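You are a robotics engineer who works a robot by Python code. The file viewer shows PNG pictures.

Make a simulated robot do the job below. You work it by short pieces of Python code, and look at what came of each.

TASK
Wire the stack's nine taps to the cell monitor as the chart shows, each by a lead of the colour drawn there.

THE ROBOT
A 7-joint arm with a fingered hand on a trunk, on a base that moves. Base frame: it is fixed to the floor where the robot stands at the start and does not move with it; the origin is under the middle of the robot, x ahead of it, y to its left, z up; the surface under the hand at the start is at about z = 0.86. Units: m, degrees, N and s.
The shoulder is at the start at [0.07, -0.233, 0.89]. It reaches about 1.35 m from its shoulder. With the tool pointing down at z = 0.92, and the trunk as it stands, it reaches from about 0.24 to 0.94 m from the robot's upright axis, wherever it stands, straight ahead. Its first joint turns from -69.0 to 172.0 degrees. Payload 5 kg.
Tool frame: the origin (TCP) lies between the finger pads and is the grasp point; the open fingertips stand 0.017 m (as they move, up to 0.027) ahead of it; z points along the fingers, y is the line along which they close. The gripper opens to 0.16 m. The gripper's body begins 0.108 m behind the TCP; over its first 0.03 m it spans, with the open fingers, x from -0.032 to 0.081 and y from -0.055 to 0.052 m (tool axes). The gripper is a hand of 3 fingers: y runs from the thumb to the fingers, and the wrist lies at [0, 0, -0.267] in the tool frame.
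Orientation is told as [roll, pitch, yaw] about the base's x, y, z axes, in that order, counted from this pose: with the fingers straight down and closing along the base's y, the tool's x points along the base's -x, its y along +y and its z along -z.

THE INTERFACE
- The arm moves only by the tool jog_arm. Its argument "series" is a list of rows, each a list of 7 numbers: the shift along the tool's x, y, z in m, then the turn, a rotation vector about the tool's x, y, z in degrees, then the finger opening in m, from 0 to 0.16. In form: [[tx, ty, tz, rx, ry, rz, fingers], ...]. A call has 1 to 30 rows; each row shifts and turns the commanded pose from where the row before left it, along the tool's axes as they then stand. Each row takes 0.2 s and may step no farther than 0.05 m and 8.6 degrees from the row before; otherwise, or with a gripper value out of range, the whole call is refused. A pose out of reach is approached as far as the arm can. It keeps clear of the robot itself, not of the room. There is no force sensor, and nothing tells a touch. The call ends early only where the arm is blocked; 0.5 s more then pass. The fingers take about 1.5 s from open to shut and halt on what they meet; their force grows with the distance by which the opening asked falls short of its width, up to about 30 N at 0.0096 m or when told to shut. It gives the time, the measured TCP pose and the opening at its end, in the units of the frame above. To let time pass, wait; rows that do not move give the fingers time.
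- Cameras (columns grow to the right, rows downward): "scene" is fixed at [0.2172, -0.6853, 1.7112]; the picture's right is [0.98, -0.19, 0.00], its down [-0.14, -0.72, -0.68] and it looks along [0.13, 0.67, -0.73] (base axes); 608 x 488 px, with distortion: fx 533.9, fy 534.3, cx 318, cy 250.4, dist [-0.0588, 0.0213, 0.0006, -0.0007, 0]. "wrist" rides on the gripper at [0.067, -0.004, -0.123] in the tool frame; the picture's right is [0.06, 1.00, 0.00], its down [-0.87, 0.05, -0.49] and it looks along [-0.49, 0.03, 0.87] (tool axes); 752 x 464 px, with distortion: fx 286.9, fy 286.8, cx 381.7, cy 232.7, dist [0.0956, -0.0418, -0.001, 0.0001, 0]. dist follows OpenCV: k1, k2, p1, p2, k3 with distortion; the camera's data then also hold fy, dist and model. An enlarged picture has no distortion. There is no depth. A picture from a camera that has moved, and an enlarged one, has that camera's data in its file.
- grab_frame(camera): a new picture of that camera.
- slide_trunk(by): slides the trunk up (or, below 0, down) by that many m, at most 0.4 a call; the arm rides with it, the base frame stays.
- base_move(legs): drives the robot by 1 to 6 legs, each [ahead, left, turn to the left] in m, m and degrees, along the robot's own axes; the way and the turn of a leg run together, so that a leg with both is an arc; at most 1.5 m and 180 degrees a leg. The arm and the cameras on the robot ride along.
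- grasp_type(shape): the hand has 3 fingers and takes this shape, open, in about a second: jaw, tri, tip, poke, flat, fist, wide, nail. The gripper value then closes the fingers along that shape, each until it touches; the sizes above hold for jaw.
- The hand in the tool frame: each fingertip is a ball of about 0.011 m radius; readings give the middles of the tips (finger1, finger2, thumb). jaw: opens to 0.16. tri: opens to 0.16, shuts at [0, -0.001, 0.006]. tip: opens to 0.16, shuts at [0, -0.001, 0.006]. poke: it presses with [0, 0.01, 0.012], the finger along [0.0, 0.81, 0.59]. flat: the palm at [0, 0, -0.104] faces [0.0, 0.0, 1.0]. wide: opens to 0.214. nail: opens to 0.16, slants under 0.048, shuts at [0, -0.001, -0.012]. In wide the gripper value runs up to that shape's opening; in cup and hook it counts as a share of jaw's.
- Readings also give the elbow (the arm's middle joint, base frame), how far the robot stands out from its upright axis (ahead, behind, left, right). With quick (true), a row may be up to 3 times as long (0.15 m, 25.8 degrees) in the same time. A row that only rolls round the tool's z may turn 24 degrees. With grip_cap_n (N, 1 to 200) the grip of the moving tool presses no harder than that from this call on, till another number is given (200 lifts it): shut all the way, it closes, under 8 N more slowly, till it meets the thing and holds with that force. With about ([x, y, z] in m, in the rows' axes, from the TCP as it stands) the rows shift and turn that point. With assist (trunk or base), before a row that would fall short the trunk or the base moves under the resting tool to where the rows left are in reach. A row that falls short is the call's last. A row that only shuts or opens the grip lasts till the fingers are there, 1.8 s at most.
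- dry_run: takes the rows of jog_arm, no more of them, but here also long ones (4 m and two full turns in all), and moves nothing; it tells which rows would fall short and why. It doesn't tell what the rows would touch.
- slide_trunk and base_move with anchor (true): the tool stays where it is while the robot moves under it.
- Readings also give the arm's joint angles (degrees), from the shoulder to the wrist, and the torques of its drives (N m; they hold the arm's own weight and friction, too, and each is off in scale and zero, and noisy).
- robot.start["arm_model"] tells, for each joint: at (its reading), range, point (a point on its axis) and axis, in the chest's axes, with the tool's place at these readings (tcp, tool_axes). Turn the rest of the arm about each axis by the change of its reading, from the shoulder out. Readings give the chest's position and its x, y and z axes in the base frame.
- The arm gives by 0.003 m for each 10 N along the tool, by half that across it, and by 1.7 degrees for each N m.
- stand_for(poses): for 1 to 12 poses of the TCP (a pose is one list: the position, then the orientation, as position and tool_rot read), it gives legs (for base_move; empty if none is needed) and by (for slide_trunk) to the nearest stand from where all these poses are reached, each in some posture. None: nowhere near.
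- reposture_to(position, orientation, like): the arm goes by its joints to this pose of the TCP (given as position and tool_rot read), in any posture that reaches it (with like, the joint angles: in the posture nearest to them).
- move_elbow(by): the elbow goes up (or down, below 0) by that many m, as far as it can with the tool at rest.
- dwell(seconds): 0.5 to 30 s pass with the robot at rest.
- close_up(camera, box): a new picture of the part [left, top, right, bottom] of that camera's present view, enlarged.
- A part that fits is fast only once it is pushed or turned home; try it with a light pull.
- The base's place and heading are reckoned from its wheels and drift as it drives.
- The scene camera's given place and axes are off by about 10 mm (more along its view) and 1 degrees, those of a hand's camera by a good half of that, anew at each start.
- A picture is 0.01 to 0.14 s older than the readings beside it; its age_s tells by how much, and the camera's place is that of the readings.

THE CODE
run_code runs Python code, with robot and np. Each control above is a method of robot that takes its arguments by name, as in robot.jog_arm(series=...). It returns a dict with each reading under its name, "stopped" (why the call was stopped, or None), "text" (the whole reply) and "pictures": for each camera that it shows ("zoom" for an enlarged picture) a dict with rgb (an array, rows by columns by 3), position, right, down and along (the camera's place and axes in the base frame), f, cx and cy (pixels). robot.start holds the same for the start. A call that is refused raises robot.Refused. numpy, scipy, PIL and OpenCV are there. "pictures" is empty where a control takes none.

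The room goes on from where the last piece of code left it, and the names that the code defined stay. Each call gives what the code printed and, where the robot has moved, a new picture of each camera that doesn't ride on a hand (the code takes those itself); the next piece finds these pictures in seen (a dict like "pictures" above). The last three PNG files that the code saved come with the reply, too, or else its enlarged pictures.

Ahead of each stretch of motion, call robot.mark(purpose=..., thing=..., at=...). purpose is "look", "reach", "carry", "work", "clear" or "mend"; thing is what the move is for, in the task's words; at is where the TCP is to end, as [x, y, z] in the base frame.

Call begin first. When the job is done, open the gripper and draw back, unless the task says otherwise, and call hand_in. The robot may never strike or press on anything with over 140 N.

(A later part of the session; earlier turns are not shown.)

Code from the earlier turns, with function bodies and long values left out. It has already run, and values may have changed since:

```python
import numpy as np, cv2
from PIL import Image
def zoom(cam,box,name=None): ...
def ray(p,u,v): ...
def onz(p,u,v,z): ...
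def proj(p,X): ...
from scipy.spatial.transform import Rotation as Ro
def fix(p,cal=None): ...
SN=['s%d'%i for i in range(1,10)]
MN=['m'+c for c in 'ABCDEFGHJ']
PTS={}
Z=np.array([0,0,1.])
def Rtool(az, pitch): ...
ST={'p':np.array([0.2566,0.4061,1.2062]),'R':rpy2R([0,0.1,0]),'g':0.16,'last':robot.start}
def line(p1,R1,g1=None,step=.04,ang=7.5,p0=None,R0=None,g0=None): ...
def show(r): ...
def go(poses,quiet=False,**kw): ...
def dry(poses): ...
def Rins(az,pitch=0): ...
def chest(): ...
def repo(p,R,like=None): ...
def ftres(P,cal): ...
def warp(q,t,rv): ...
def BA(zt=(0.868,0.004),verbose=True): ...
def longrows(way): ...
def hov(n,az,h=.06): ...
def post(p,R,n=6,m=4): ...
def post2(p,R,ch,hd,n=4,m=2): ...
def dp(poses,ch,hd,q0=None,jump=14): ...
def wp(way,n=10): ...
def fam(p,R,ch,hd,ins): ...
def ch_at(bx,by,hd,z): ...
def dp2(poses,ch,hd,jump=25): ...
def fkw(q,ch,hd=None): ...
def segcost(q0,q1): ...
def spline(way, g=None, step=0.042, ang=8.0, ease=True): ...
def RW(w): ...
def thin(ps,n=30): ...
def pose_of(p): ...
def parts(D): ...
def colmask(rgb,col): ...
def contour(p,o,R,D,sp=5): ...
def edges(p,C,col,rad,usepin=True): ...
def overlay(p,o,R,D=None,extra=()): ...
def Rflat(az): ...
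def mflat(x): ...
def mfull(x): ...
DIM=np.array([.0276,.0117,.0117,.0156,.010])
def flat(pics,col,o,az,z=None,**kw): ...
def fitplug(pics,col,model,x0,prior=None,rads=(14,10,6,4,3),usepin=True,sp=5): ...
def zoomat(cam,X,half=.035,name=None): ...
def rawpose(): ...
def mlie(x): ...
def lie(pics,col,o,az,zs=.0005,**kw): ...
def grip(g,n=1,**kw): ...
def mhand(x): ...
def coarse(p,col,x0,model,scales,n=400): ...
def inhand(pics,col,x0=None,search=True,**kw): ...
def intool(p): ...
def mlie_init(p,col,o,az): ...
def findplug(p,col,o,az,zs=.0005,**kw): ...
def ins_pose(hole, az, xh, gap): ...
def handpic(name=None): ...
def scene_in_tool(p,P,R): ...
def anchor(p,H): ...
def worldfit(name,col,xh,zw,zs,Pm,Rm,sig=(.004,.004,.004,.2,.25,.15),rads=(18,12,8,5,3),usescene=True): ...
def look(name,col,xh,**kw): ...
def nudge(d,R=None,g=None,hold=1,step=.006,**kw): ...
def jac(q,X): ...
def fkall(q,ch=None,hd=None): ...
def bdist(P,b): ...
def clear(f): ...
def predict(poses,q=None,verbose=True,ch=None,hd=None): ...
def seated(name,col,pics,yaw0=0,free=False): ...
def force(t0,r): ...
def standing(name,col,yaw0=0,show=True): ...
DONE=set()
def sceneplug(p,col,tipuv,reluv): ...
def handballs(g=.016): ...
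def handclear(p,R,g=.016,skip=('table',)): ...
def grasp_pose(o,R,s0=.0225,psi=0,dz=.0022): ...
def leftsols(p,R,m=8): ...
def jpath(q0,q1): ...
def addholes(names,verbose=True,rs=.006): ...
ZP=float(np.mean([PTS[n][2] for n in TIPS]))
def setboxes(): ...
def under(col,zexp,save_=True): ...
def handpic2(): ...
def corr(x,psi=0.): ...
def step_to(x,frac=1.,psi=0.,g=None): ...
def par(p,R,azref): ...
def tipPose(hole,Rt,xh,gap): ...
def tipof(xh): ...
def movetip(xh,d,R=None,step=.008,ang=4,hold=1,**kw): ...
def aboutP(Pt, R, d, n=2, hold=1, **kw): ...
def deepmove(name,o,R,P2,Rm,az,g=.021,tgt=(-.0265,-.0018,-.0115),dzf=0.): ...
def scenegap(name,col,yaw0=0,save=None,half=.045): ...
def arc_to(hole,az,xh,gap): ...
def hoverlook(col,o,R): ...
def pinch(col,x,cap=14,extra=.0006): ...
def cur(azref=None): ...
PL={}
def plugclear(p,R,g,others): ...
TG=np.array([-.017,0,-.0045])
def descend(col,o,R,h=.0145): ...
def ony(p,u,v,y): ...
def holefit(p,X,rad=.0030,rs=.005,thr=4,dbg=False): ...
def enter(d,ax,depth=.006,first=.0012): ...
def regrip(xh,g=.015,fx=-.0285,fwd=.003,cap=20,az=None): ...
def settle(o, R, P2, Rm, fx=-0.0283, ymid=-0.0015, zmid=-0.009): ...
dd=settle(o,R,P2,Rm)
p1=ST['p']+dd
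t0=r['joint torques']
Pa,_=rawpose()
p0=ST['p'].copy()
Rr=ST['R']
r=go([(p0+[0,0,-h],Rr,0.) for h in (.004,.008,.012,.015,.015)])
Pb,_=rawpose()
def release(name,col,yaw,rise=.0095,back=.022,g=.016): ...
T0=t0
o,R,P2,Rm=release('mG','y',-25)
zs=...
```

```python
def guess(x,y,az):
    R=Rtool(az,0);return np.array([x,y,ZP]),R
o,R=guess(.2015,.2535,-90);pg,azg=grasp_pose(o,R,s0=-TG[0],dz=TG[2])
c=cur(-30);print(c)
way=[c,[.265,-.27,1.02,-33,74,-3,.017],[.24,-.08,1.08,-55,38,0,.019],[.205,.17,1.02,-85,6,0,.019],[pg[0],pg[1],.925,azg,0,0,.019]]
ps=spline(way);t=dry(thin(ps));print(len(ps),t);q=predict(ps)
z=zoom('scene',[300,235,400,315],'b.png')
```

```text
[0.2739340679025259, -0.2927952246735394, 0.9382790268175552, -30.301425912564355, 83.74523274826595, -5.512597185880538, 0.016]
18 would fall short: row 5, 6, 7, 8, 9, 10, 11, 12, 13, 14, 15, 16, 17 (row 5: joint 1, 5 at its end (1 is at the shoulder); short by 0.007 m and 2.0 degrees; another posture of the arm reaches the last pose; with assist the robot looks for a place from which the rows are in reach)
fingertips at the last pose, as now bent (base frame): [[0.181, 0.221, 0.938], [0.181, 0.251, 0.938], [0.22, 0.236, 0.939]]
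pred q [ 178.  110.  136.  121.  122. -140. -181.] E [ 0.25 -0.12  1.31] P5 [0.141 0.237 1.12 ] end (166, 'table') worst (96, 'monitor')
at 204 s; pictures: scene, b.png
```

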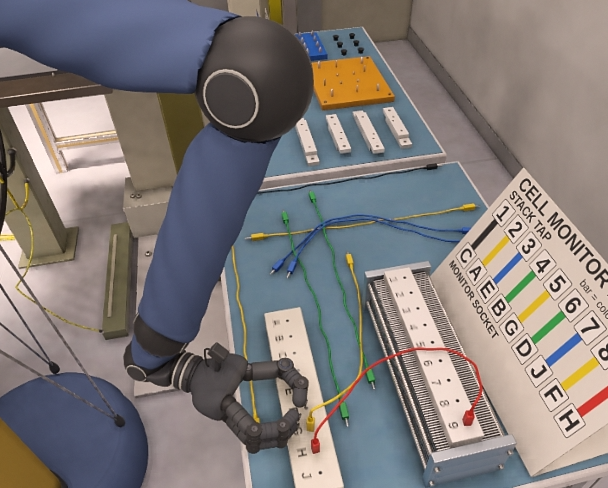

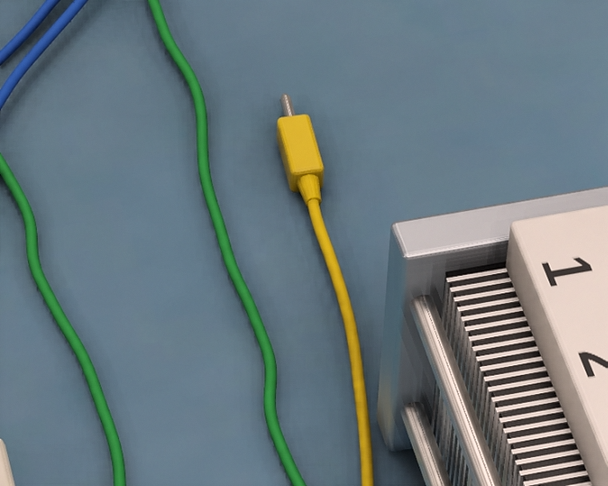

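```python
PL['Y2b']=sceneplug(fix(z),'y',(285,95),(313,200))
def tryways(ways,step=.042):
    for i,w in enumerate(ways):
        ps=spline(w,step=step);t=dry(thin(ps));print(i,len(ps),t.split('\n')[0][:150]);predict(ps)
end=[pg[0],pg[1],.925,azg,0,0,.019]
ways=[[c,[.28,-.28,1.03,-28,68,-5,.017],[.33,-.14,1.13,-15,32,0,.019],[.28,.1,1.08,-35,3,0,.019],end],
      [c,[.28,-.28,1.03,-25,68,-5,.017],[.32,-.14,1.13,-5,30,20,.019],[.26,.1,1.08,0,0,60,.019],end[:3]+[0,0,90,.019]],
      [c,[.28,-.28,1.03,-25,65,-5,.017],[.36,-.14,1.16,-10,25,0,.019],[.30,.1,1.1,-10,0,30,.019],end[:3]+[-10,0,80,.019]]]
tryways(ways)
```

```text
y front [0.4428 0.0847 0.8666] az -93.4 pitch 1.0 79 79 0.24
0 21 would fall short: row 8, 9, 10, 11, 12, 13, 20, 21 (row 8: joint 6 at its end (1 is at the shoulder); short by 0.006 m and 1.0 degrees; another postur
pred q [  46.  -17.  107.  123.  -87. -129.  218.] E [-0.15  0.5   1.15] P5 [0.144 0.192 1.132] end (133, 'panel') worst (99, 'monitor')
1 20 would fall short: row 5, 6, 7, 8, 9, 10, 11, 12, 13, 14, 15, 16, 17, 18, 19, 20 (row 5: joint 3, 5 at its end (1 is at the shoulder); short by 0.031 m
pred q [  24.  -19.   81.  125.  -56. -123.  213.] E [-0.24  0.37  1.04] P5 [0.135 0.194 1.141] end (166, 'table') worst (100, 'monitor')
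2 21 would fall short: row 8, 9, 10, 11, 12, 19, 20, 21 (row 8: joint 6 at its end (1 is at the shoulder); short by 0.03 m and 5.0 degrees; another posture
pred q [  51.  -15.  113.  123.  -94. -131.  219.] E [-0.12  0.52  1.18] P5 [0.146 0.192 1.129] end (114, 'panel') worst (102, 'monitor')
at 204 s; pictures: scene
```

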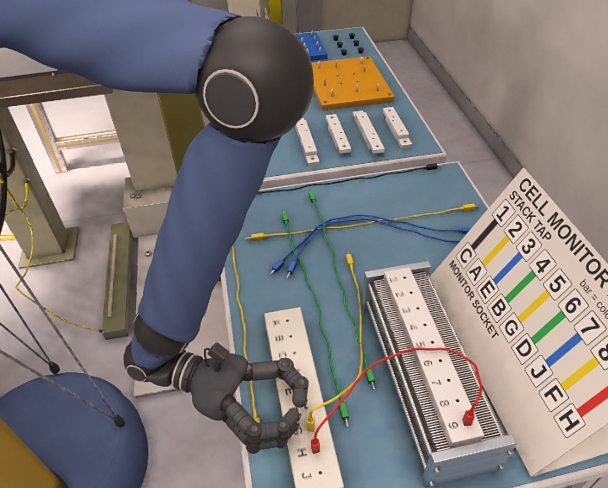

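```python
up=[c,[.262,-.275,1.0,-30,76,-4,.018],[.265,-.25,1.06,-30,66,-3,.019]]
psu=spline(up);print(dry(thin(psu)).split('\n')[0]);qu=predict(psu)
for zt_ in (.925,.97):
    A=leftsols([pg[0],pg[1],zt_],Rtool(azg,0));print(A.shape)
    for a in A[::max(1,len(A)//8)]:
        q1=a[:7];dev,sink,cl,X=jpath(qu,q1);f=fkall(q1);print(np.round(a[:11]),dev,sink,cl,np.round(f['E'],2))
print(np.round(X,3))
```

```text
every row is in reach
pred q [149.  75. 107. 132.  -2. -94. -75.] E [ 0.3  -0.1   1.62] P5 [ 0.105 -0.124  1.247] end (193, 'monitor') worst (99, 'monitor')
(17, 11)
[ 99.   9. 139. 125.  42. -18.  30.   0.   1.   2.   8.] 0.213 0.0 (166, 'table') [0.14 0.53 1.59]
[ 96.   7. 136. 125.  46. -19.  31.   0.   1.   2.  11.] 0.223 0.0 (166, 'table') [0.12 0.55 1.57]
[ 94.   5. 133. 125.  50. -20.  32.   0.   1.   2.  14.] 0.233 0.0 (166, 'table') [0.11 0.56 1.55]
[ 92.   2. 131. 125.  54. -21.  33.   0.   1.   2.  16.] 0.243 0.0 (166, 'table') [0.09 0.57 1.53]
[ 89.   0. 128. 125.  58. -21.  33.   0.   1.   2.  19.] 0.253 0.0 (166, 'table') [0.07 0.58 1.5 ]
[ 86.  -2. 125. 124.  62. -22.  34.   0.   1.   1.  20.] 0.263 0.0 (166, 'table') [0.05 0.59 1.48]
[ 83.  -4. 122. 124.  66. -23.  35.   0.   1.   1.  18.] 0.273 0.0 (166, 'table') [0.04 0.59 1.45]
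[ 81.  -6. 119. 124.  70. -24.  36.   0.   1.   1.  14.] 0.283 0.0 (166, 'table') [0.02 0.6  1.43]
[ 78.  -7. 115. 124.  74. -25.  36.   0.   1.   1.  10.] 0.294 0.0 (166, 'table') [0.  0.6 1.4]
(19, 11)
[106.  12. 139. 129.  38. -15.  26.   0.   1.   2.   8.] 0.187 0.0 (193, 'monitor') [0.15 0.5  1.66]
[104.   9. 136. 129.  42. -16.  27.   0.   1.   2.  11.] 0.196 0.0 (193, 'monitor') [0.14 0.52 1.64]
[101.   7. 134. 129.  46. -16.  28.   0.   1.   2.  13.] 0.205 0.0 (193, 'monitor') [0.12 0.54 1.62]
[ 99.   5. 131. 128.  50. -17.  29.   0.   1.   2.  16.] 0.214 0.0 (193, 'monitor') [0.11 0.56 1.6 ]
[ 96.   3. 129. 128.  54. -17.  29.   0.   1.   2.  16.] 0.223 0.0 (193, 'monitor') [0.09 0.57 1.58]
[ 94.   1. 126. 128.  58. -18.  30.   0.   1.   2.  16.] 0.232 0.0 (193, 'monitor') [0.08 0.58 1.55]
[ 91.  -1. 123. 128.  62. -19.  31.   0.   1.   2.  16.] 0.241 0.0 (193, 'monitor') [0.06 0.59 1.53]
[ 88.  -3. 120. 128.  66. -20.  31.   0.   1.   2.  16.] 0.25 0.0 (193, 'monitor') [0.05 0.6  1.5 ]
[ 85.  -5. 118. 128.  70. -20.  32.   0.   1.   1.  14.] 0.259 0.0 (193, 'monitor') [0.03 0.6  1.47]
[ 83.  -6. 114. 128.  74. -21.  32.   0.   1.   1.  10.] 0.268 0.0 (193, 'monitor') [0.02 0.6  1.45]
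[[ 0.265 -0.25   1.06 ]
 [ 0.304 -0.265  1.099]
 [ 0.344 -0.264  1.135]
 [ 0.382 -0.245  1.164]
 [ 0.416 -0.211  1.185]
 [ 0.444 -0.162  1.195]
 [ 0.46  -0.103  1.192]
 [ 0.463 -0.037  1.175]
 [ 0.449  0.031  1.146]
 [ 0.416  0.097  1.107]
 [ 0.363  0.156  1.062]
 [ 0.291  0.203  1.014]
 [ 0.202  0.237  0.97 ]]
at 204 s; pictures: scene
```

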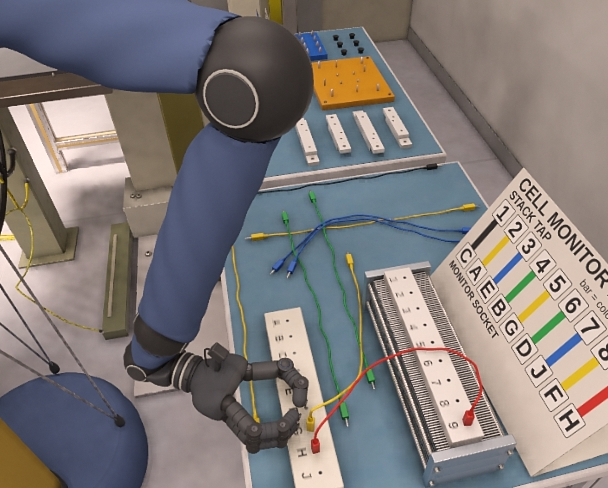

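```python
robot.mark(purpose="reach",thing="yellow lead for tap 8 and socket F",at=[float(v) for v in pg])
r=go(psu)
try:
    r=repo([pg[0],pg[1],.955],Rtool(azg,0),like=[104,11,139,128,39,-16,27])
    ok=True
except robot.Refused as e:
    print('refused',e);ok=False
if ok:
    o,R=hoverlook('y',o,R);print(rawpose()[0],ST['p'])
```

```text
t 205.1 pos [ 0.2637 -0.2506  1.0659] err mm [-1.3 -0.6  5.9] rot err [-0.5 -0.2 -0.1] open 0.0171 stopped None
  q [147.2, 74.2, 107.1, 132.6, -1.0, -94.6, -74.5] elbow [0.2967, -0.0873, 1.6301] trunk [-0.924, 0.016] tips [[0.015, 0.0199, -0.0109], [-0.0148, 0.0184, -0.0111], [0.0001, -0.0212, -0.0134]]
t 211.3 pos [0.2007 0.2357 0.9556] err mm [-0.8 -0.8  0.6] rot err [-0.2 -0.1  0. ] open 0.0174 stopped None
  q [103.6, 10.8, 137.0, 128.4, 40.8, -16.7, 26.4] elbow [0.1429, 0.5192, 1.6347] trunk [-0.924, 0.016] tips [[0.015, 0.0199, -0.0109], [-0.0148, 0.0184, -0.0111], [0.0001, -0.0212, -0.0134]]
y front [0.2021 0.2536 0.8668] az -90.6 pitch 0.6 130 115 0.31
[0.2031 0.2359 0.9557] [0.2015 0.2365 0.955 ]
at 211 s; pictures: scene, a.png
```

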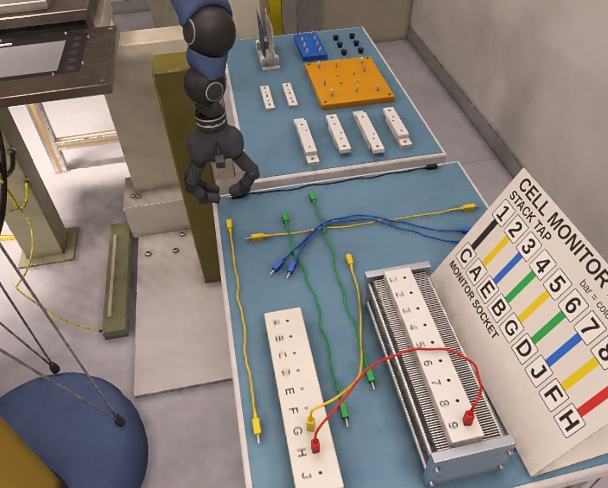

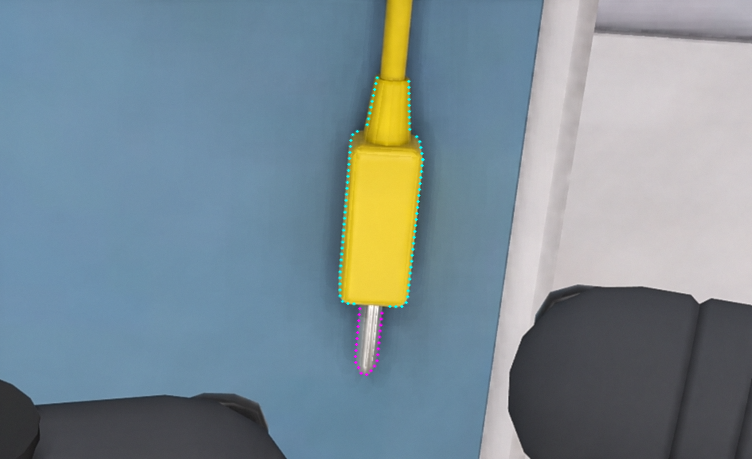

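```python
TG=np.array([-.0175,-.001,-.005])
def corr(x,psi=0.):
    o,R,_=mhand(x);c=o+R[:,0]*(-TG[0])
    zlow=max(o[2],(o+R[:,0]*DIM[0])[2])
    return np.array([c[0],c[1]-TG[1],zlow-TG[2]]),np.degrees(x[5])-psi
def descend(col,o,R,h=.0145):
    pg,azg=grasp_pose(o,R,s0=-TG[0],dz=TG[2]);Pm,Rm=rawpose();off=(ST['p']-Pm)
    ps=line(pg+[0,0,h]+off,Rtool(azg,0),step=.025,ang=4);go(ps+[ps[-1]],quiet=True)
    return under(col,h+TG[2])
x=descend('y',o,R);print(corr(x))
r=step_to(x,frac=.9);x=under('y',-.003);print(corr(x),r['stopped']);show(r)
```

```text
y in hand front [-18.9   1.2   9.1] tip [-34.5   1.2   9.1] rot [-1.3 -0.1  0.2] 139 127 0.38 sd [0.48 0.07 0.66] [0.7 0.8 0.2]
(array([-0.0014,  0.0023,  0.0142]), np.float64(0.18207813611936835))
y in hand front [-16.8  -1.5  -3.6] tip [-32.4  -1.6  -3.7] rot [-0.2 -0.2  0.2] 150 135 0.34 sd [0.37 0.05 0.49] [0.6 0.7 0.1]
(array([ 0.0007, -0.0005,  0.0015]), np.float64(0.1746715879607332)) None
t 213.4 pos [0.1994 0.2373 0.8625] err mm [ 1.4 -0.8 -0.5] rot err [-0.1  0.   0.1] open 0.0174 stopped None
  q [83.7, 0.4, 130.5, 120.2, 56.2, -25.1, 37.6] elbow [0.0626, 0.5806, 1.4485] trunk [-0.924, 0.016] tips [[0.015, 0.0199, -0.0109], [-0.0148, 0.0184, -0.0111], [0.0001, -0.0212, -0.0134]]
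at 213 s; pictures: scene, a.png
```

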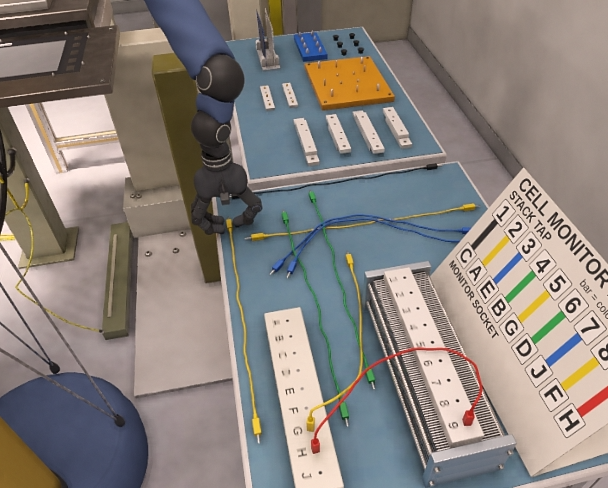

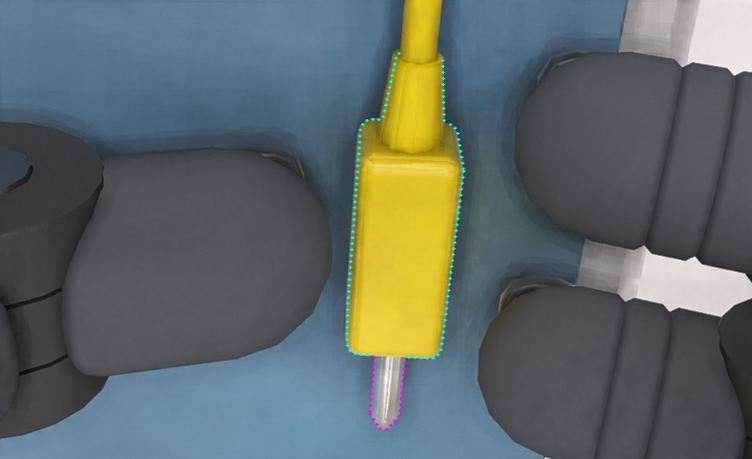

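```python
def pinch(col,x,thing,at,cap=8,extra=.0005):
    d,yaw=corr(x);d[2]+=extra
    p=ST['p']+ST['R']@d
    go([(p,ST['R'],ST['g'])],quiet=True)
    r=grip(0.,grip_cap_n=cap)
    x1=np.array([-.0165,-.002,-.005,0,x[4],.05])
    robot.mark(purpose="carry",thing=thing,at=[float(v) for v in at])
    p0=ST['p'].copy();r=go([(p0+[0,0,h],ST['R'],0.) for h in (.006,.014,.024)])
    zt=handpic2();xh=inhand([zt],col,x1,search=False);Image.fromarray(overlay(zt,*mhand(xh))).save('a.png')
    return xh
xh=pinch('y',x,"yellow lead to socket F",PTS['mF']+[0,0,.04])
```

```text
t 215.1 pos [0.1995 0.236  0.8613] err mm [ 1.  -1.5  0.3] rot err [-0.1  0.   0.1] open 0.0078 stopped None
  q [83.5, 0.5, 130.6, 120.0, 56.1, -25.3, 37.6] elbow [0.065, 0.5796, 1.4456] trunk [-0.924, 0.016] tips [[0.0141, 0.0138, -0.0122], [-0.0155, 0.0131, -0.0117], [0.0002, -0.0161, -0.0139]]
t 216.1 pos [0.1976 0.2368 0.8866] err mm [-0.9 -0.7  1.6] rot err [-0.  -0.1  0.1] open 0.0062 stopped None
  q [85.5, 0.2, 129.1, 122.4, 57.5, -24.1, 35.7] elbow [0.0604, 0.5821, 1.4646] trunk [-0.924, 0.016] tips [[0.0154, 0.0125, -0.012], [-0.0155, 0.0131, -0.0117], [0.0001, -0.0157, -0.0127]]
y in hand front [-18.3  -2.9  -4.7] tip [-33.7  -4.9  -4. ] rot [4.7 3.  7.3] 75 56 0.37 sd [0.65 0.17 0.94] [1.8 3.  0.7]
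at 216 s; pictures: scene, a.png
```

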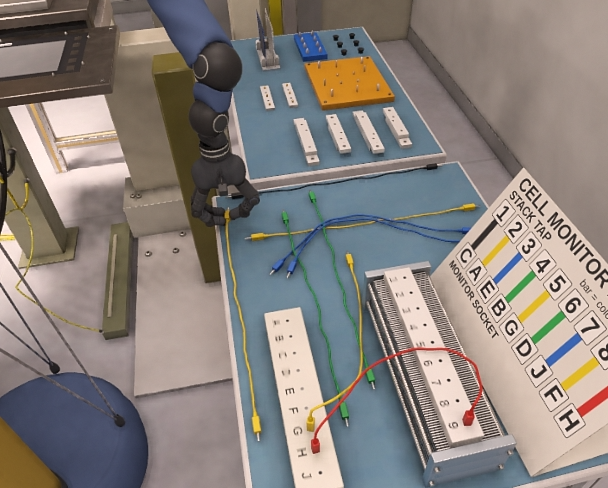

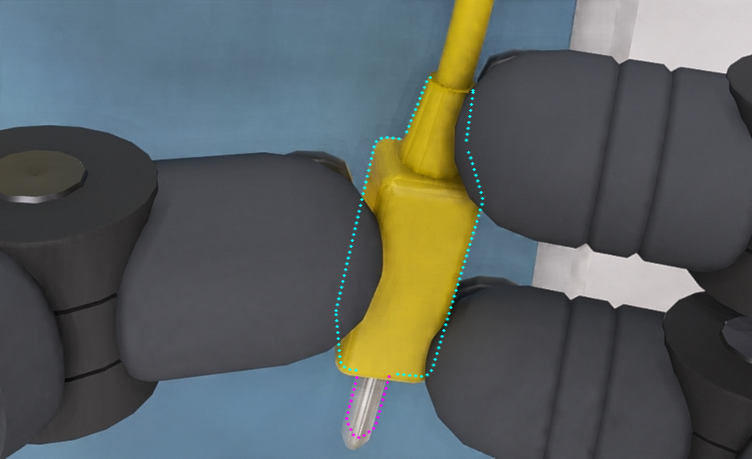

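```python
def refit(col,xh,save_=True):
    zt=handpic2();best=None
    for dp in (-.15,-.07,0,.07):
        x0=np.array(xh,float);x0[4]+=dp;x0[2]=np.clip(x0[2],-.006,-.004)
        x,info=fitplug([zt],col,mhand,x0,prior=lambda x:(x-x0)/np.array([.004,.004,.001,.12,.12,.15]))
        if best is None or info['inl']>best[1]['inl']: best=(x,info)
    x,info=best;print(col,'in hand',np.round(x[:3]*1000,1),np.round(np.degrees(x[3:]),1),'tip',np.round(tipof(x)*1000,1),info['n'],info['inl'],info['med'])
    if save_: Image.fromarray(overlay(zt,*mhand(x))).save('a.png')
    return x
xh=refit('y',xh)
ph,Rh=ins_pose(PTS['mF'],150,xh,.012);e=par(ph,Rh,-30);print(e,handclear(ph-[0,0,.02],Rh,.008))
c=cur(-90)
wayA=[c,[.205,.225,1.05,-90,0,0,0.],[.25,.19,1.30,-88,0,0,0.],[.33,.17,1.395,-75,0,0,0.],[.45,.165,1.385,-55,0,0,0.]]
wayB=[wayA[-1],[.452,.15,1.335,-52,3,-3,0.],[.42,.03,1.28,-50,20,-35,0.],[.375,-.11,1.195,-42,48,-45,0.],[.325,-.235,1.065,-33,78,-24,0.],e[:6]+[0.]]
psA=spline(wayA,step=.04);psB=spline(wayB,step=.032)
print(len(psA),len(psB),dry(thin(psA,12)+thin(psB,18)).split('\n')[0]);q=predict(psA);predict(psB,q)
```

```text
y in hand [-18.4  -3.4  -6.1] [ 5.2 -0.6  8.5] tip [-33.8  -5.7  -6.3] 106 99 0.43
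[0.2862450245760861, -0.2698225813563364, 0.952155642180432, -29.927409993004602, 90.97658355466054, -8.501816357039448, 0.0] [('monitor', -6.1), ('mG', 7.0), ('mH', 35.4)]
18 23 every row is in reach
pred q [126.  11.  94. 107.  68.  30.  -6.] E [0.12 0.43 1.85] P5 [0.408 0.142 1.733] end (475, 'chart') worst (165, 'table')
pred q [ 24.  -7. 134. 107. -42.  -4.  70.] E [-0.16  0.31  1.01] P5 [-0.026 -0.089  0.94 ] end (51, 'table') worst (51, 'table')
at 216 s; pictures: scene, a.png
```

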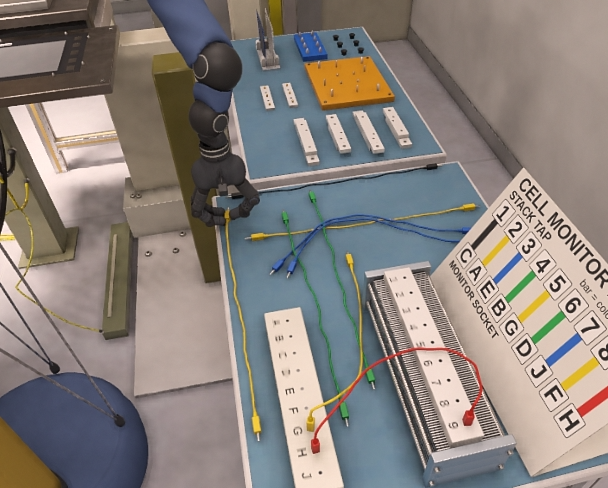

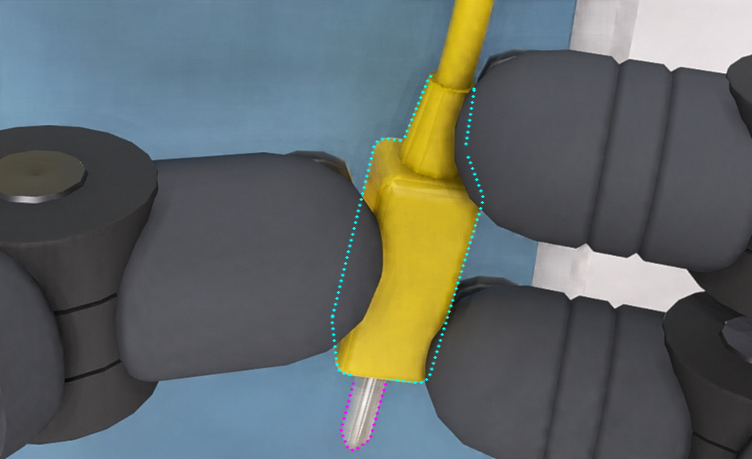

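```python
def ins_best(name,az,xh,gap=.012,depth=.007,minc=-1.):
    best=None;a0=mhand(xh)[1][:,0];t=tipof(xh)
    for pit in np.arange(-4,14,.5):
        for roll in np.arange(-12,4,.5):
            Rt=Rins(az,pit)@Ro.from_rotvec([0,0,np.radians(roll)]).as_matrix();tilt=np.degrees(np.arccos(min(1,(Rt@a0)[2])))
            if tilt>9 or (best and tilt>best[0]): continue
            cl=handclear(PTS[name]-Z*depth-Rt@t,Rt,.007)
            cost=tilt+3*max(0,minc-cl[0][1])
            if best is None or cost<best[0]: best=(cost,tilt,pit,roll,cl,Rt)
    print('tilt',round(best[1],1),'pitch',best[2],'roll',best[3],best[4]);Rt=best[5]
    return PTS[name]+Rt@a0*gap-Rt@t,Rt
ph,Rh=ins_best('mF',150,xh);e=par(ph,Rh,-30)
wayA=[c,[.203,.225,1.05,-90,0,0,0.],[.215,.185,1.30,-88,0,0,0.],[.25,.165,1.405,-82,0,0,0.],[.36,.165,1.41,-66,0,0,0.],[.455,.17,1.385,-55,0,0,0.]]
psA=spline(wayA,step=.035);t=dry(thin(psA));print(len(psA),t);q=predict(psA)
if t.startswith('every'):
    r=go(psA+[psA[-1]]);xh=refit('y',xh)
```

```text
tilt 2.8 pitch 1.0 roll -6.5 [('monitor', -1.1), ('mG', 6.3), ('mH', 34.5)]
22 every row is in reach
fingertips at the last pose, as now bent (base frame): [[0.453, 0.15, 1.397], [0.435, 0.174, 1.397], [0.468, 0.179, 1.398]]
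pred q [127.  11.  95. 106.  67.  31.  -5.] E [0.12 0.42 1.86] P5 [0.413 0.146 1.732] end (474, 'chart') worst (161, 'table')
t 221.2 pos [0.455  0.1682 1.383 ] err mm [ 0.  -1.8 -2. ] rot err [ 0.   0.1 -0.1] open 0.0054 stopped None
  q [124.8, 11.1, 92.5, 105.9, 70.1, 29.7, -4.2] elbow [0.1128, 0.4317, 1.8446] trunk [-0.924, 0.016] tips [[0.0154, 0.0125, -0.012], [-0.0155, 0.0131, -0.0117], [0.0005, -0.0152, -0.013]]
y in hand [-18.6  -3.3  -6.8] [ 4.5 -3.   8.6] tip [-34.   -5.6  -7.7] 102 93 0.28
at 222 s; pictures: scene, a.png
```

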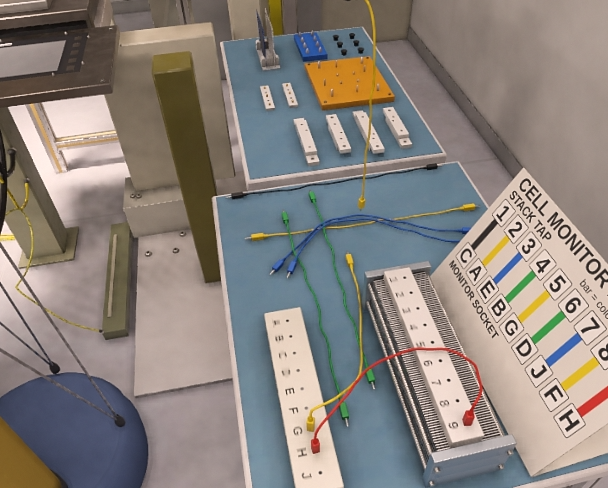

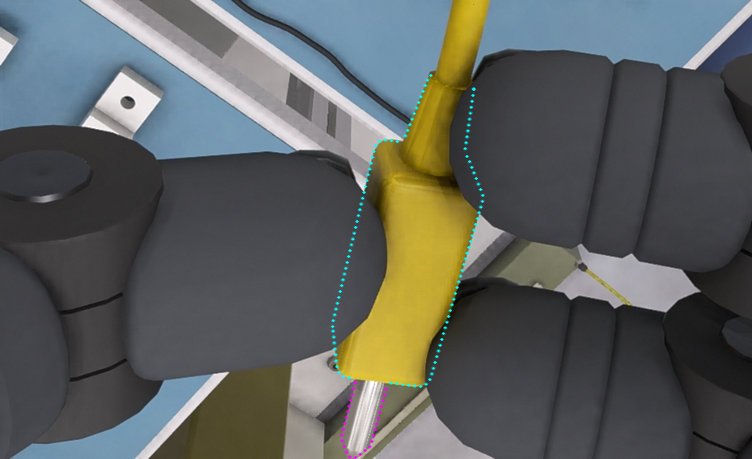

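```python
import time
def hangtip(col,box,z):
    p=robot.grab_frame(camera='scene')['pictures']['scene'];M=colmask(p['rgb'],col)[box[1]:box[3],box[0]:box[2]]>.5
    M=cv2.erode(M.astype(np.uint8),np.ones((4,4),np.uint8));v,u=np.nonzero(M)
    return onz(fix(p),u.mean()+box[0],v.mean()+box[1],z) if len(u) else None
for i in range(8):
    print(hangtip('y',[340,170,400,245],.95));time.sleep(.1)
```

```text
[0.4798 0.1046 0.95  ]
[0.4788 0.1021 0.95  ]
[0.4781 0.0992 0.95  ]
[0.4779 0.0977 0.95  ]
[0.478  0.0957 0.95  ]
[0.4781 0.0956 0.95  ]
[0.4776 0.0953 0.95  ]
[0.4778 0.0954 0.95  ]
at 226 s; pictures: none, as the robot has not moved
```

```python
ph,Rh=ins_best('mF',150,xh);e=par(ph,Rh,-30)
c=cur(-55)
wayB=[c,[.485,.185,1.332,-53,2,-2,0.],[.425,.05,1.285,-50,20,-35,0.],[.36,-.09,1.2,-44,48,-48,0.],[.315,-.22,1.075,-34,76,-26,0.],e[:6]+[0.]]
psB=spline(wayB,step=.032);t=dry(thin(psB));print(len(psB),t);q=predict(psB)
if t.startswith('every') and q[5]>-60:
    robot.mark(purpose="carry",thing="yellow lead to socket F",at=[float(v) for v in ph])
    r=go(psB)
    xh,d,ax=look('mF','y',xh,sig=(.002,.002,.002,.1,.06,.1))
```

```text
tilt 4.5 pitch 0.0 roll -5.5 [('monitor', -1.0), ('mG', 5.2), ('mH', 33.5)]
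24 every row is in reach
fingertips at the last pose, as now bent (base frame): [[0.27, -0.277, 0.968], [0.269, -0.28, 0.939], [0.283, -0.254, 0.951]]
pred q [ 19. -12. 127. 108. -33.  -3.  76.] E [-0.22  0.28  1.  ] P5 [-0.025 -0.092  0.948] end (53, 'table') worst (53, 'table')
t 231.3 pos [ 0.2846 -0.2717  0.9513] err mm [-2.7  1.5 -0.8] rot err [ 0.   0.1 -0.1] open 0.0051 stopped None
  q [22.8, -8.5, 132.2, 108.2, -39.5, -4.5, 73.7] elbow [-0.1826, 0.2989, 1.0111] trunk [-0.924, 0.016] tips [[0.0148, 0.0124, -0.0119], [-0.0155, 0.0131, -0.0117], [0.0005, -0.0152, -0.013]]
hand [-18.7  -3.4  -6.1] [ 6.7 -4.   9.2] (wrist only [-18.5  -3.5  -6.4] [ 6.3 -4.1  9.2] ) 106 96 0.34 anchor [-0.5 -2.5  1. ] sd [0.2 0.  0.2]
tip-hole mm [-1.  -2.7 11.4] front-hole [-0.4 -4.1 26.9] lean deg [ 2.3 -5.4] tcp [ 0.2857 -0.2751  0.9516]
at 231 s; pictures: scene, a.png, b.png
```

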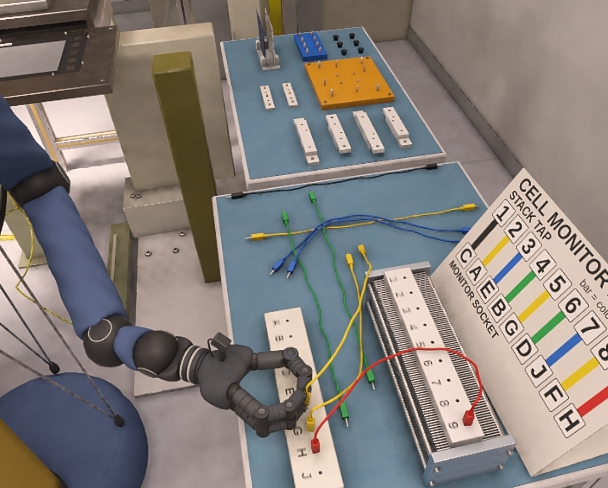

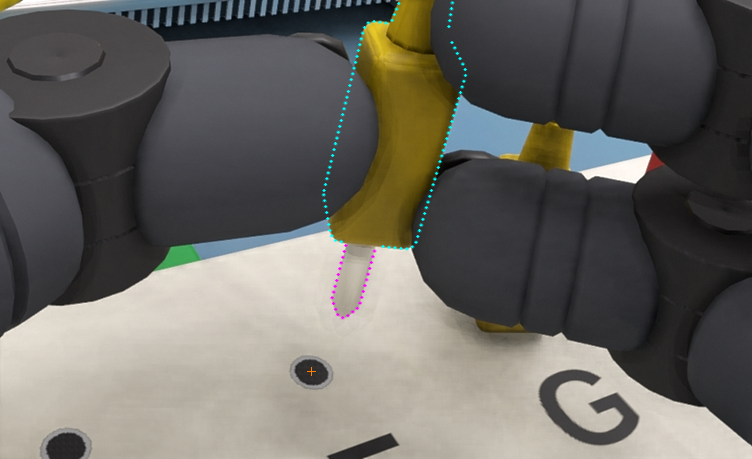

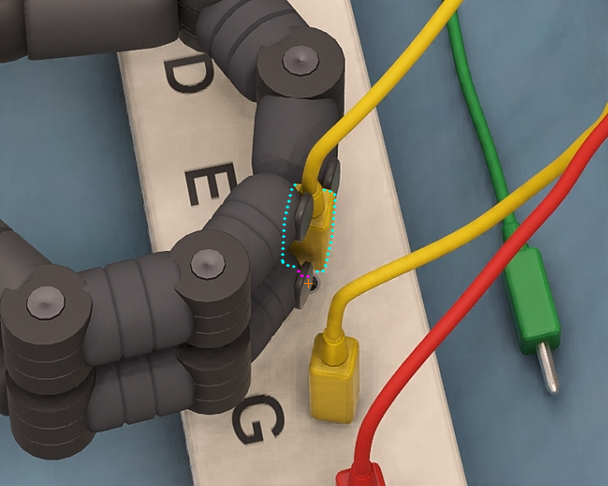

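```python
Rt=Rins(150,-.5)@Ro.from_rotvec([0,0,np.radians(-7)]).as_matrix()
r=movetip(xh,-d+ax*.0028,Rt)
xh,d,ax=look('mF','y',xh,sig=(.002,.002,.002,.1,.06,.1))
```

```text
t 232.4 pos [ 0.288  -0.2708  0.943 ] err mm [-0.7 -0.9 -0.6] rot err [0.1 0.3 0. ] open 0.0051 stopped None
  q [22.7, -8.7, 131.7, 107.0, -39.1, -3.3, 71.6] elbow [-0.1857, 0.2997, 1.009] trunk [-0.924, 0.016] tips [[0.0148, 0.0124, -0.0119], [-0.0155, 0.0131, -0.0117], [0.0005, -0.0152, -0.013]]
hand [-18.6  -3.5  -6.2] [ 6.4 -3.9  9.2] (wrist only [-18.6  -3.5  -6.3] [ 6.4 -4.1  9.2] ) 97 91 0.41 anchor [-0.7 -2.2  0.9] sd [0.1 0.1 0.2]
tip-hole mm [ 1.3 -0.7  3. ] front-hole [ 2.  -1.7 18.6] lean deg [ 2.6 -3.8] tcp [ 0.2883 -0.2722  0.9433]
at 232 s; pictures: scene, a.png, b.png
```

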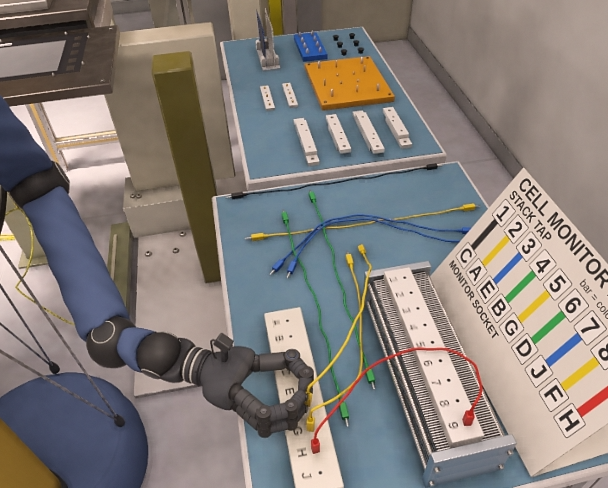

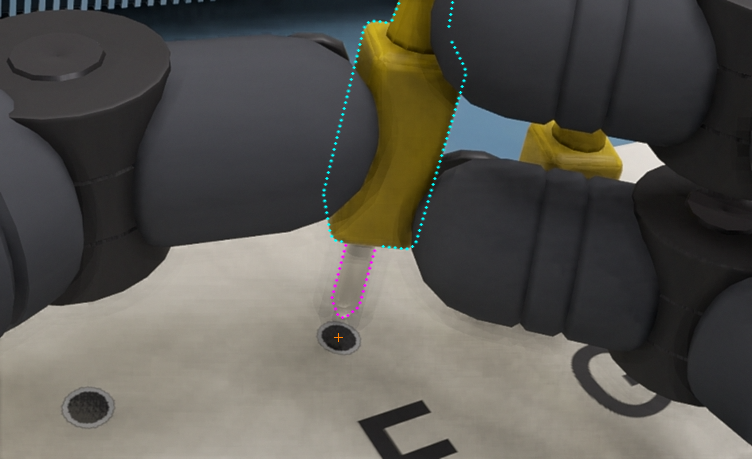

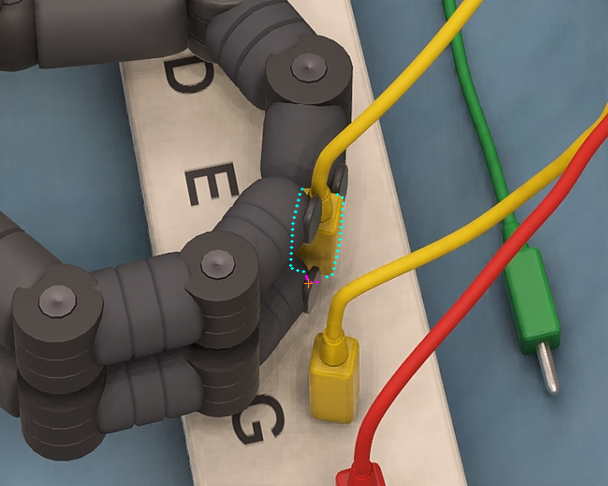

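```python
robot.mark(purpose="work",thing="yellow plug into socket F",at=[.286,-.27,.933])
def depthnow(name,xh,col):
    # pin depth from the hand's pose, anchored on a free neighbouring hole
    zw=handpic();Pm,Rm=rawpose();N=SN if name[0]=='s' else MN;i=N.index(name);e=None
    for j in (i-1,i+1):
        if 0<=j<9 and N[j] not in DONE:
            u=proj(zw,PTS[N[j]])[0]
            if 20<u[0]<730 and 20<u[1]<440:
                h=holefit(zw,PTS[N[j]])
                if h is not None and h[1]>.8:
                    o,d=ray(zw,*h[0]);e=(PTS[N[j]]-o)-((PTS[N[j]]-o)@d)*d
    if e is None: print('no anchor');e=np.array([0,-.0018,.001])
    a=dict(zw);a['position']=zw['position']+e;P2=Pm+e
    model=lambda x:(P2+Rm@x[:3],Rm@Ro.from_rotvec(x[3:]).as_matrix(),DIM)
    x,info=fitplug([a],col,model,xh,prior=lambda x:(x-xh)/np.array([.001,.001,.0004,.05,.02,.05]),usepin=False,rads=(8,5,3))
    o,R,_=model(x);print('hand',np.round(x[:3]*1000,1),np.round(np.degrees(x[3:]),1),'tip-hole',np.round((o-R[:,0]*DIM[3]-PTS[name])*1000,1),'lean',np.round(np.degrees(R[:2,0]),1),'anchor',np.round(e*1000,1),info['n'],info['inl'])
    Image.fromarray(overlay(a,o,R,extra=[PTS[name]])).save('a.png');return x,o-R[:,0]*DIM[3]-PTS[name]
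r=enter(d,ax,depth=.0075)
xh2,d2=depthnow('mF',xh,'y')
```

```text
t 233.2 pos [ 0.2849 -0.2688  0.9339] err mm [-2.1 -0.2  0.8] rot err [0.2 0.1 0.1] open 0.0051 stopped None
  q [22.4, -8.9, 131.8, 106.1, -39.1, -2.3, 71.3] elbow [-0.1868, 0.2986, 1.0086] trunk [-0.924, 0.016] tips [[0.0148, 0.0124, -0.0119], [-0.0155, 0.0131, -0.0117], [0.0005, -0.0152, -0.013]]
  force on hand N [1.4 0.2 3.8]
hand [-18.1  -3.5  -6.1] [ 6.5 -4.   9.3] tip-hole [-0.8  0.7 -5.1] lean [ 2.5 -4.1] anchor [ 0.7 -1.4  1.2] 52 47
at 233 s; pictures: scene, a.png
```

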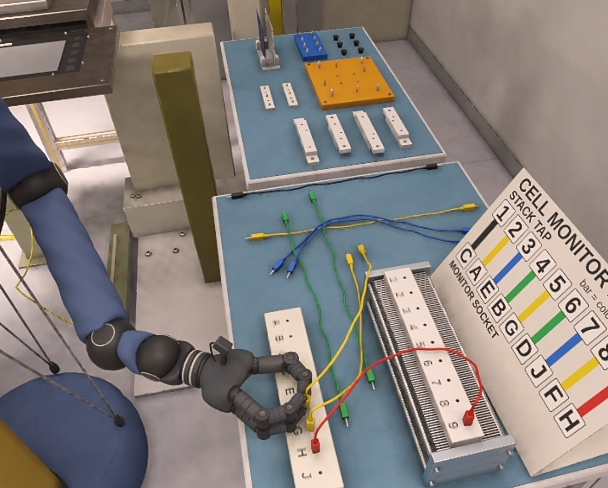

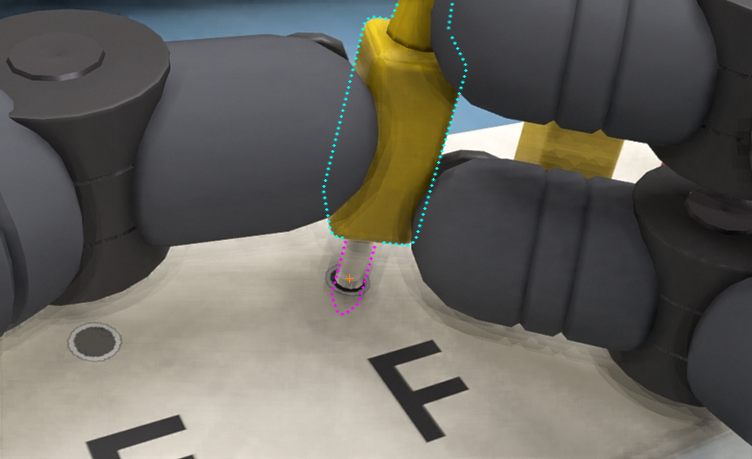

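```python
def regrip(name,xh,az,g=.015,fx=-.0283,ymid=-.0015,zmid=-.009,pit=2,roll=-2):
    o,R,_=mhand(xh);R0=ST['R'];p0=ST['p'].copy()
    front=p0+R0@o;a=R0@R[:,0]                # in commanded coordinates
    Rt=Rins(az,pit)@Ro.from_rotvec([0,0,np.radians(roll)]).as_matrix()
    m=front+a*.021;at=Rt.T@a
    p1=m-Rt@np.array([fx+.021*at[0],ymid,zmid])
    Rh=R0@Ro.from_rotvec(Ro.from_matrix(R0.T@Rt).as_rotvec()*.5).as_matrix()
    Pm,_=rawpose();print('move',np.round((p1-p0)*1000,1),handclear(Pm+p1-p0+[0,-.0015,.001],Rt,g)[:2])
    return [(p0,R0,.009),(p0+[0,0,.001],R0,g),((p0+p1)/2+[0,0,.001],Rh,g),(p1,Rt,g),(p1,Rt,g)]
r=go(regrip('mF',xh2,150))
o,R,P2,Rm=standing('mF','y',-25);dd=settle(o,R,P2,Rm);print(dd)
```

```text
move [ 3.8 -3.   9.6] [('mG', 2.2), ('monitor', 12.2)]
t 234.4 pos [ 0.29   -0.2717  0.9426] err mm [-0.8 -0.  -0.1] rot err [0.1 0.2 0.1] open 0.0147 stopped None
  q [23.0, -8.2, 132.0, 108.1, -39.1, -6.9, 76.8] elbow [-0.1783, 0.3015, 1.0094] trunk [-0.924, 0.016] tips [[0.0153, 0.0185, -0.012], [-0.0142, 0.018, -0.0116], [-0.0003, -0.0202, -0.0132]]
mF gap mm 10.49 yaw -19 tilt [1.3 3.7] off [0.12 0.03] 125 121 0.31 sd 0.15
anchors [[-0.1, -1.5, 0.3], [-0.1, -1.3, 0.6]] plug in tool [-26.   -4.  -10.3] [11.3 -1.5  1.4] tcp [ 0.2906 -0.275   0.9419]
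[0.0005 0.0022 0.0023]
at 234 s; pictures: scene, a.png, b.png
```

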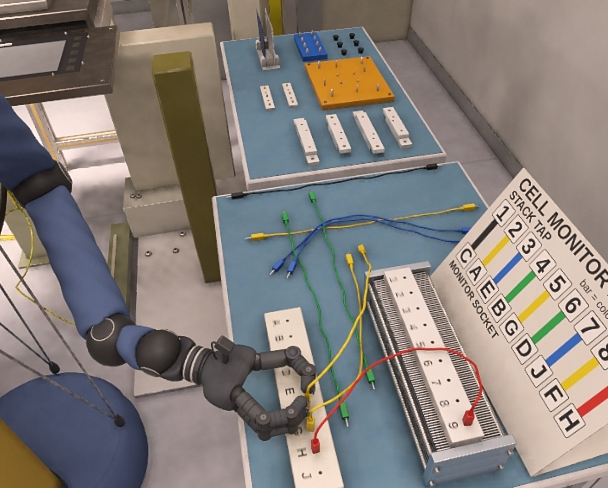

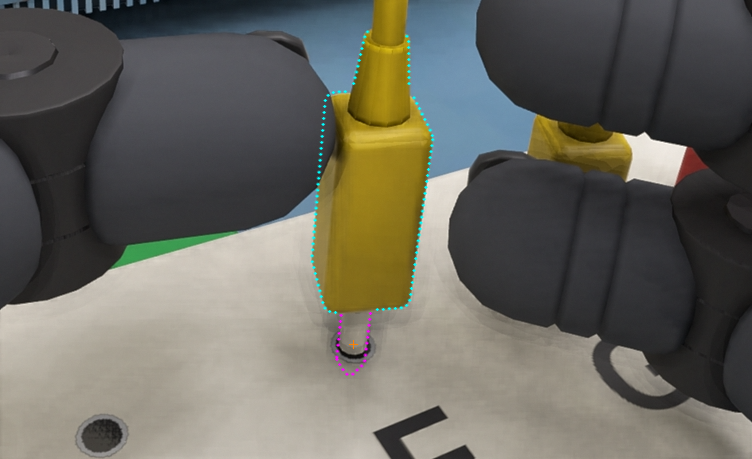

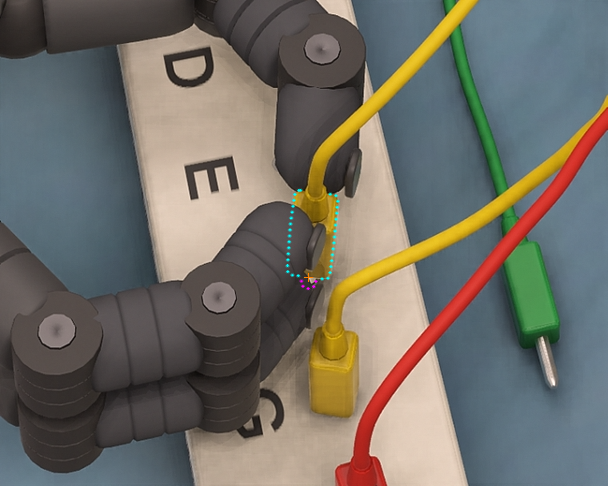

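```python
def press(name,o,R,P2,Rm,over=.0085,cap=20):
    global T0
    dd=settle(o,R,P2,Rm);gap=o[2]-PTS[name][2];lat=(o+R[:,0]*.021-PTS[name])*[1,1,0]
    p0=ST['p']+dd;Rr=ST['R']
    go([(p0,Rr,.0125)],quiet=True)
    r=grip(0.,grip_cap_n=cap,quiet=True);r=grip(0.,quiet=True);T0=r['joint torques'];Pa,_=rawpose()
    tot=gap+over;n=int(np.ceil(tot/.0045));hs=list(np.arange(1,n+1)/n*tot)+[tot]
    r=go([(p0-lat*min(1,(i+1)/2)+[0,0,-h],Rr,0.) for i,h in enumerate(hs)]);F=force(T0,r);Pb,_=rawpose()
    print('gap',round(gap*1000,1),'travel',np.round((Pb-Pa)*1000,1));handpic('c.png')
    return F[2],(Pa-Pb)[2]-gap
F,tr=press('mF',o,R,P2,Rm)
```

```text
t 238.0 pos [ 0.2875 -0.2688  0.934 ] err mm [-1.7  0.   8. ] rot err [-0.2  0.   0.2] open 0.0031 stopped None
  q [23.2, -8.1, 132.4, 106.8, -39.6, -5.6, 75.8] elbow [-0.1756, 0.304, 1.0087] trunk [-0.924, 0.016] tips [[0.0151, 0.0084, -0.0133], [-0.0138, 0.0144, -0.0109], [0.0004, -0.0144, -0.0147]]
  force on hand N [-0.6  1.2 17.5]
gap 10.5 travel [ -2.5   0.6 -12.3]
at 238 s; pictures: scene, c.png
```

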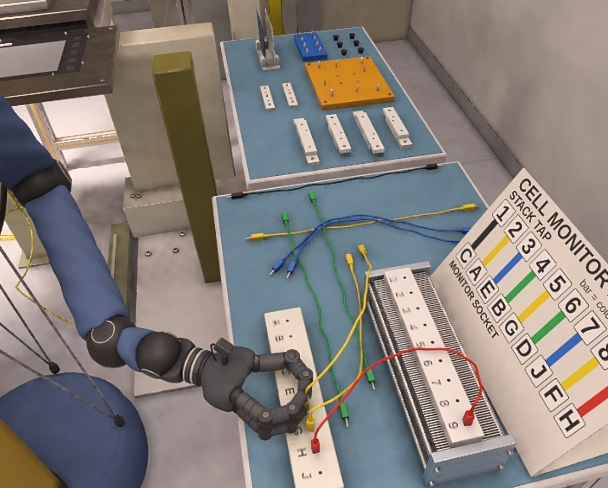

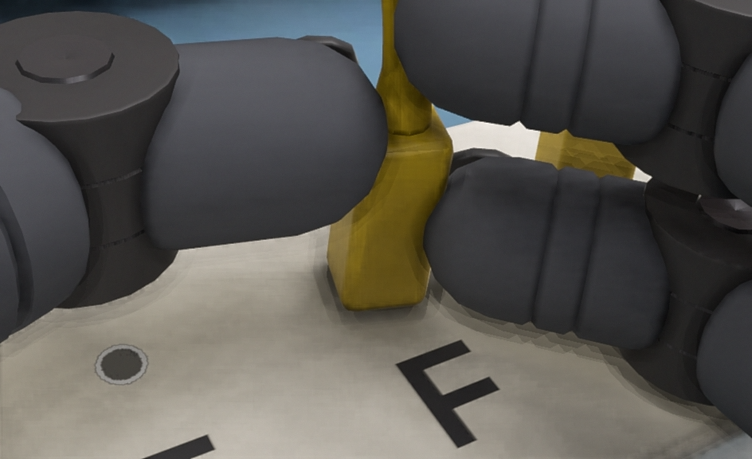

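```python
Pa,_=rawpose();r=nudge([0,0,-.003],quiet=True);force(T0,r);print((rawpose()[0]-Pa)*1000)
o,R,P2,Rm=release('mF','y',-20,rise=.011)
DONE.add('mF')
z=zoom('scene',[320,225,400,289],'c.png')
```

```text
force on hand N [-1.9  4.1 24.6]
[ 0.0153 -0.0961 -0.3817]
  force on hand N [0.3 2.  1.4]
t 241.3 pos [ 0.2689 -0.2585  0.942 ] err mm [-1.3 -0.7  0. ] rot err [0.1 0.2 0.2] open 0.017 stopped None
  q [23.7, -10.4, 133.0, 109.9, -39.7, -5.9, 77.6] elbow [-0.1958, 0.3182, 1.0135] trunk [-0.924, 0.016] tips [[0.015, 0.019, -0.012], [-0.0154, 0.0186, -0.0124], [-0.0002, -0.0207, -0.0137]]
mF gap mm 0.26 yaw -16 tilt [0.3 0.1] off [-0.01 -0.06] 135 124 0.32 sd 0.14
anchors [[-0.2, -2.2, 0.6], [0.4, -3.6, 2.7]] plug in tool [-35.8  -2.2  15.1] [13.5  2.3  2. ] tcp [ 0.2692 -0.2604  0.9424]
at 241 s; pictures: scene, a.png, b.png, c.png
```

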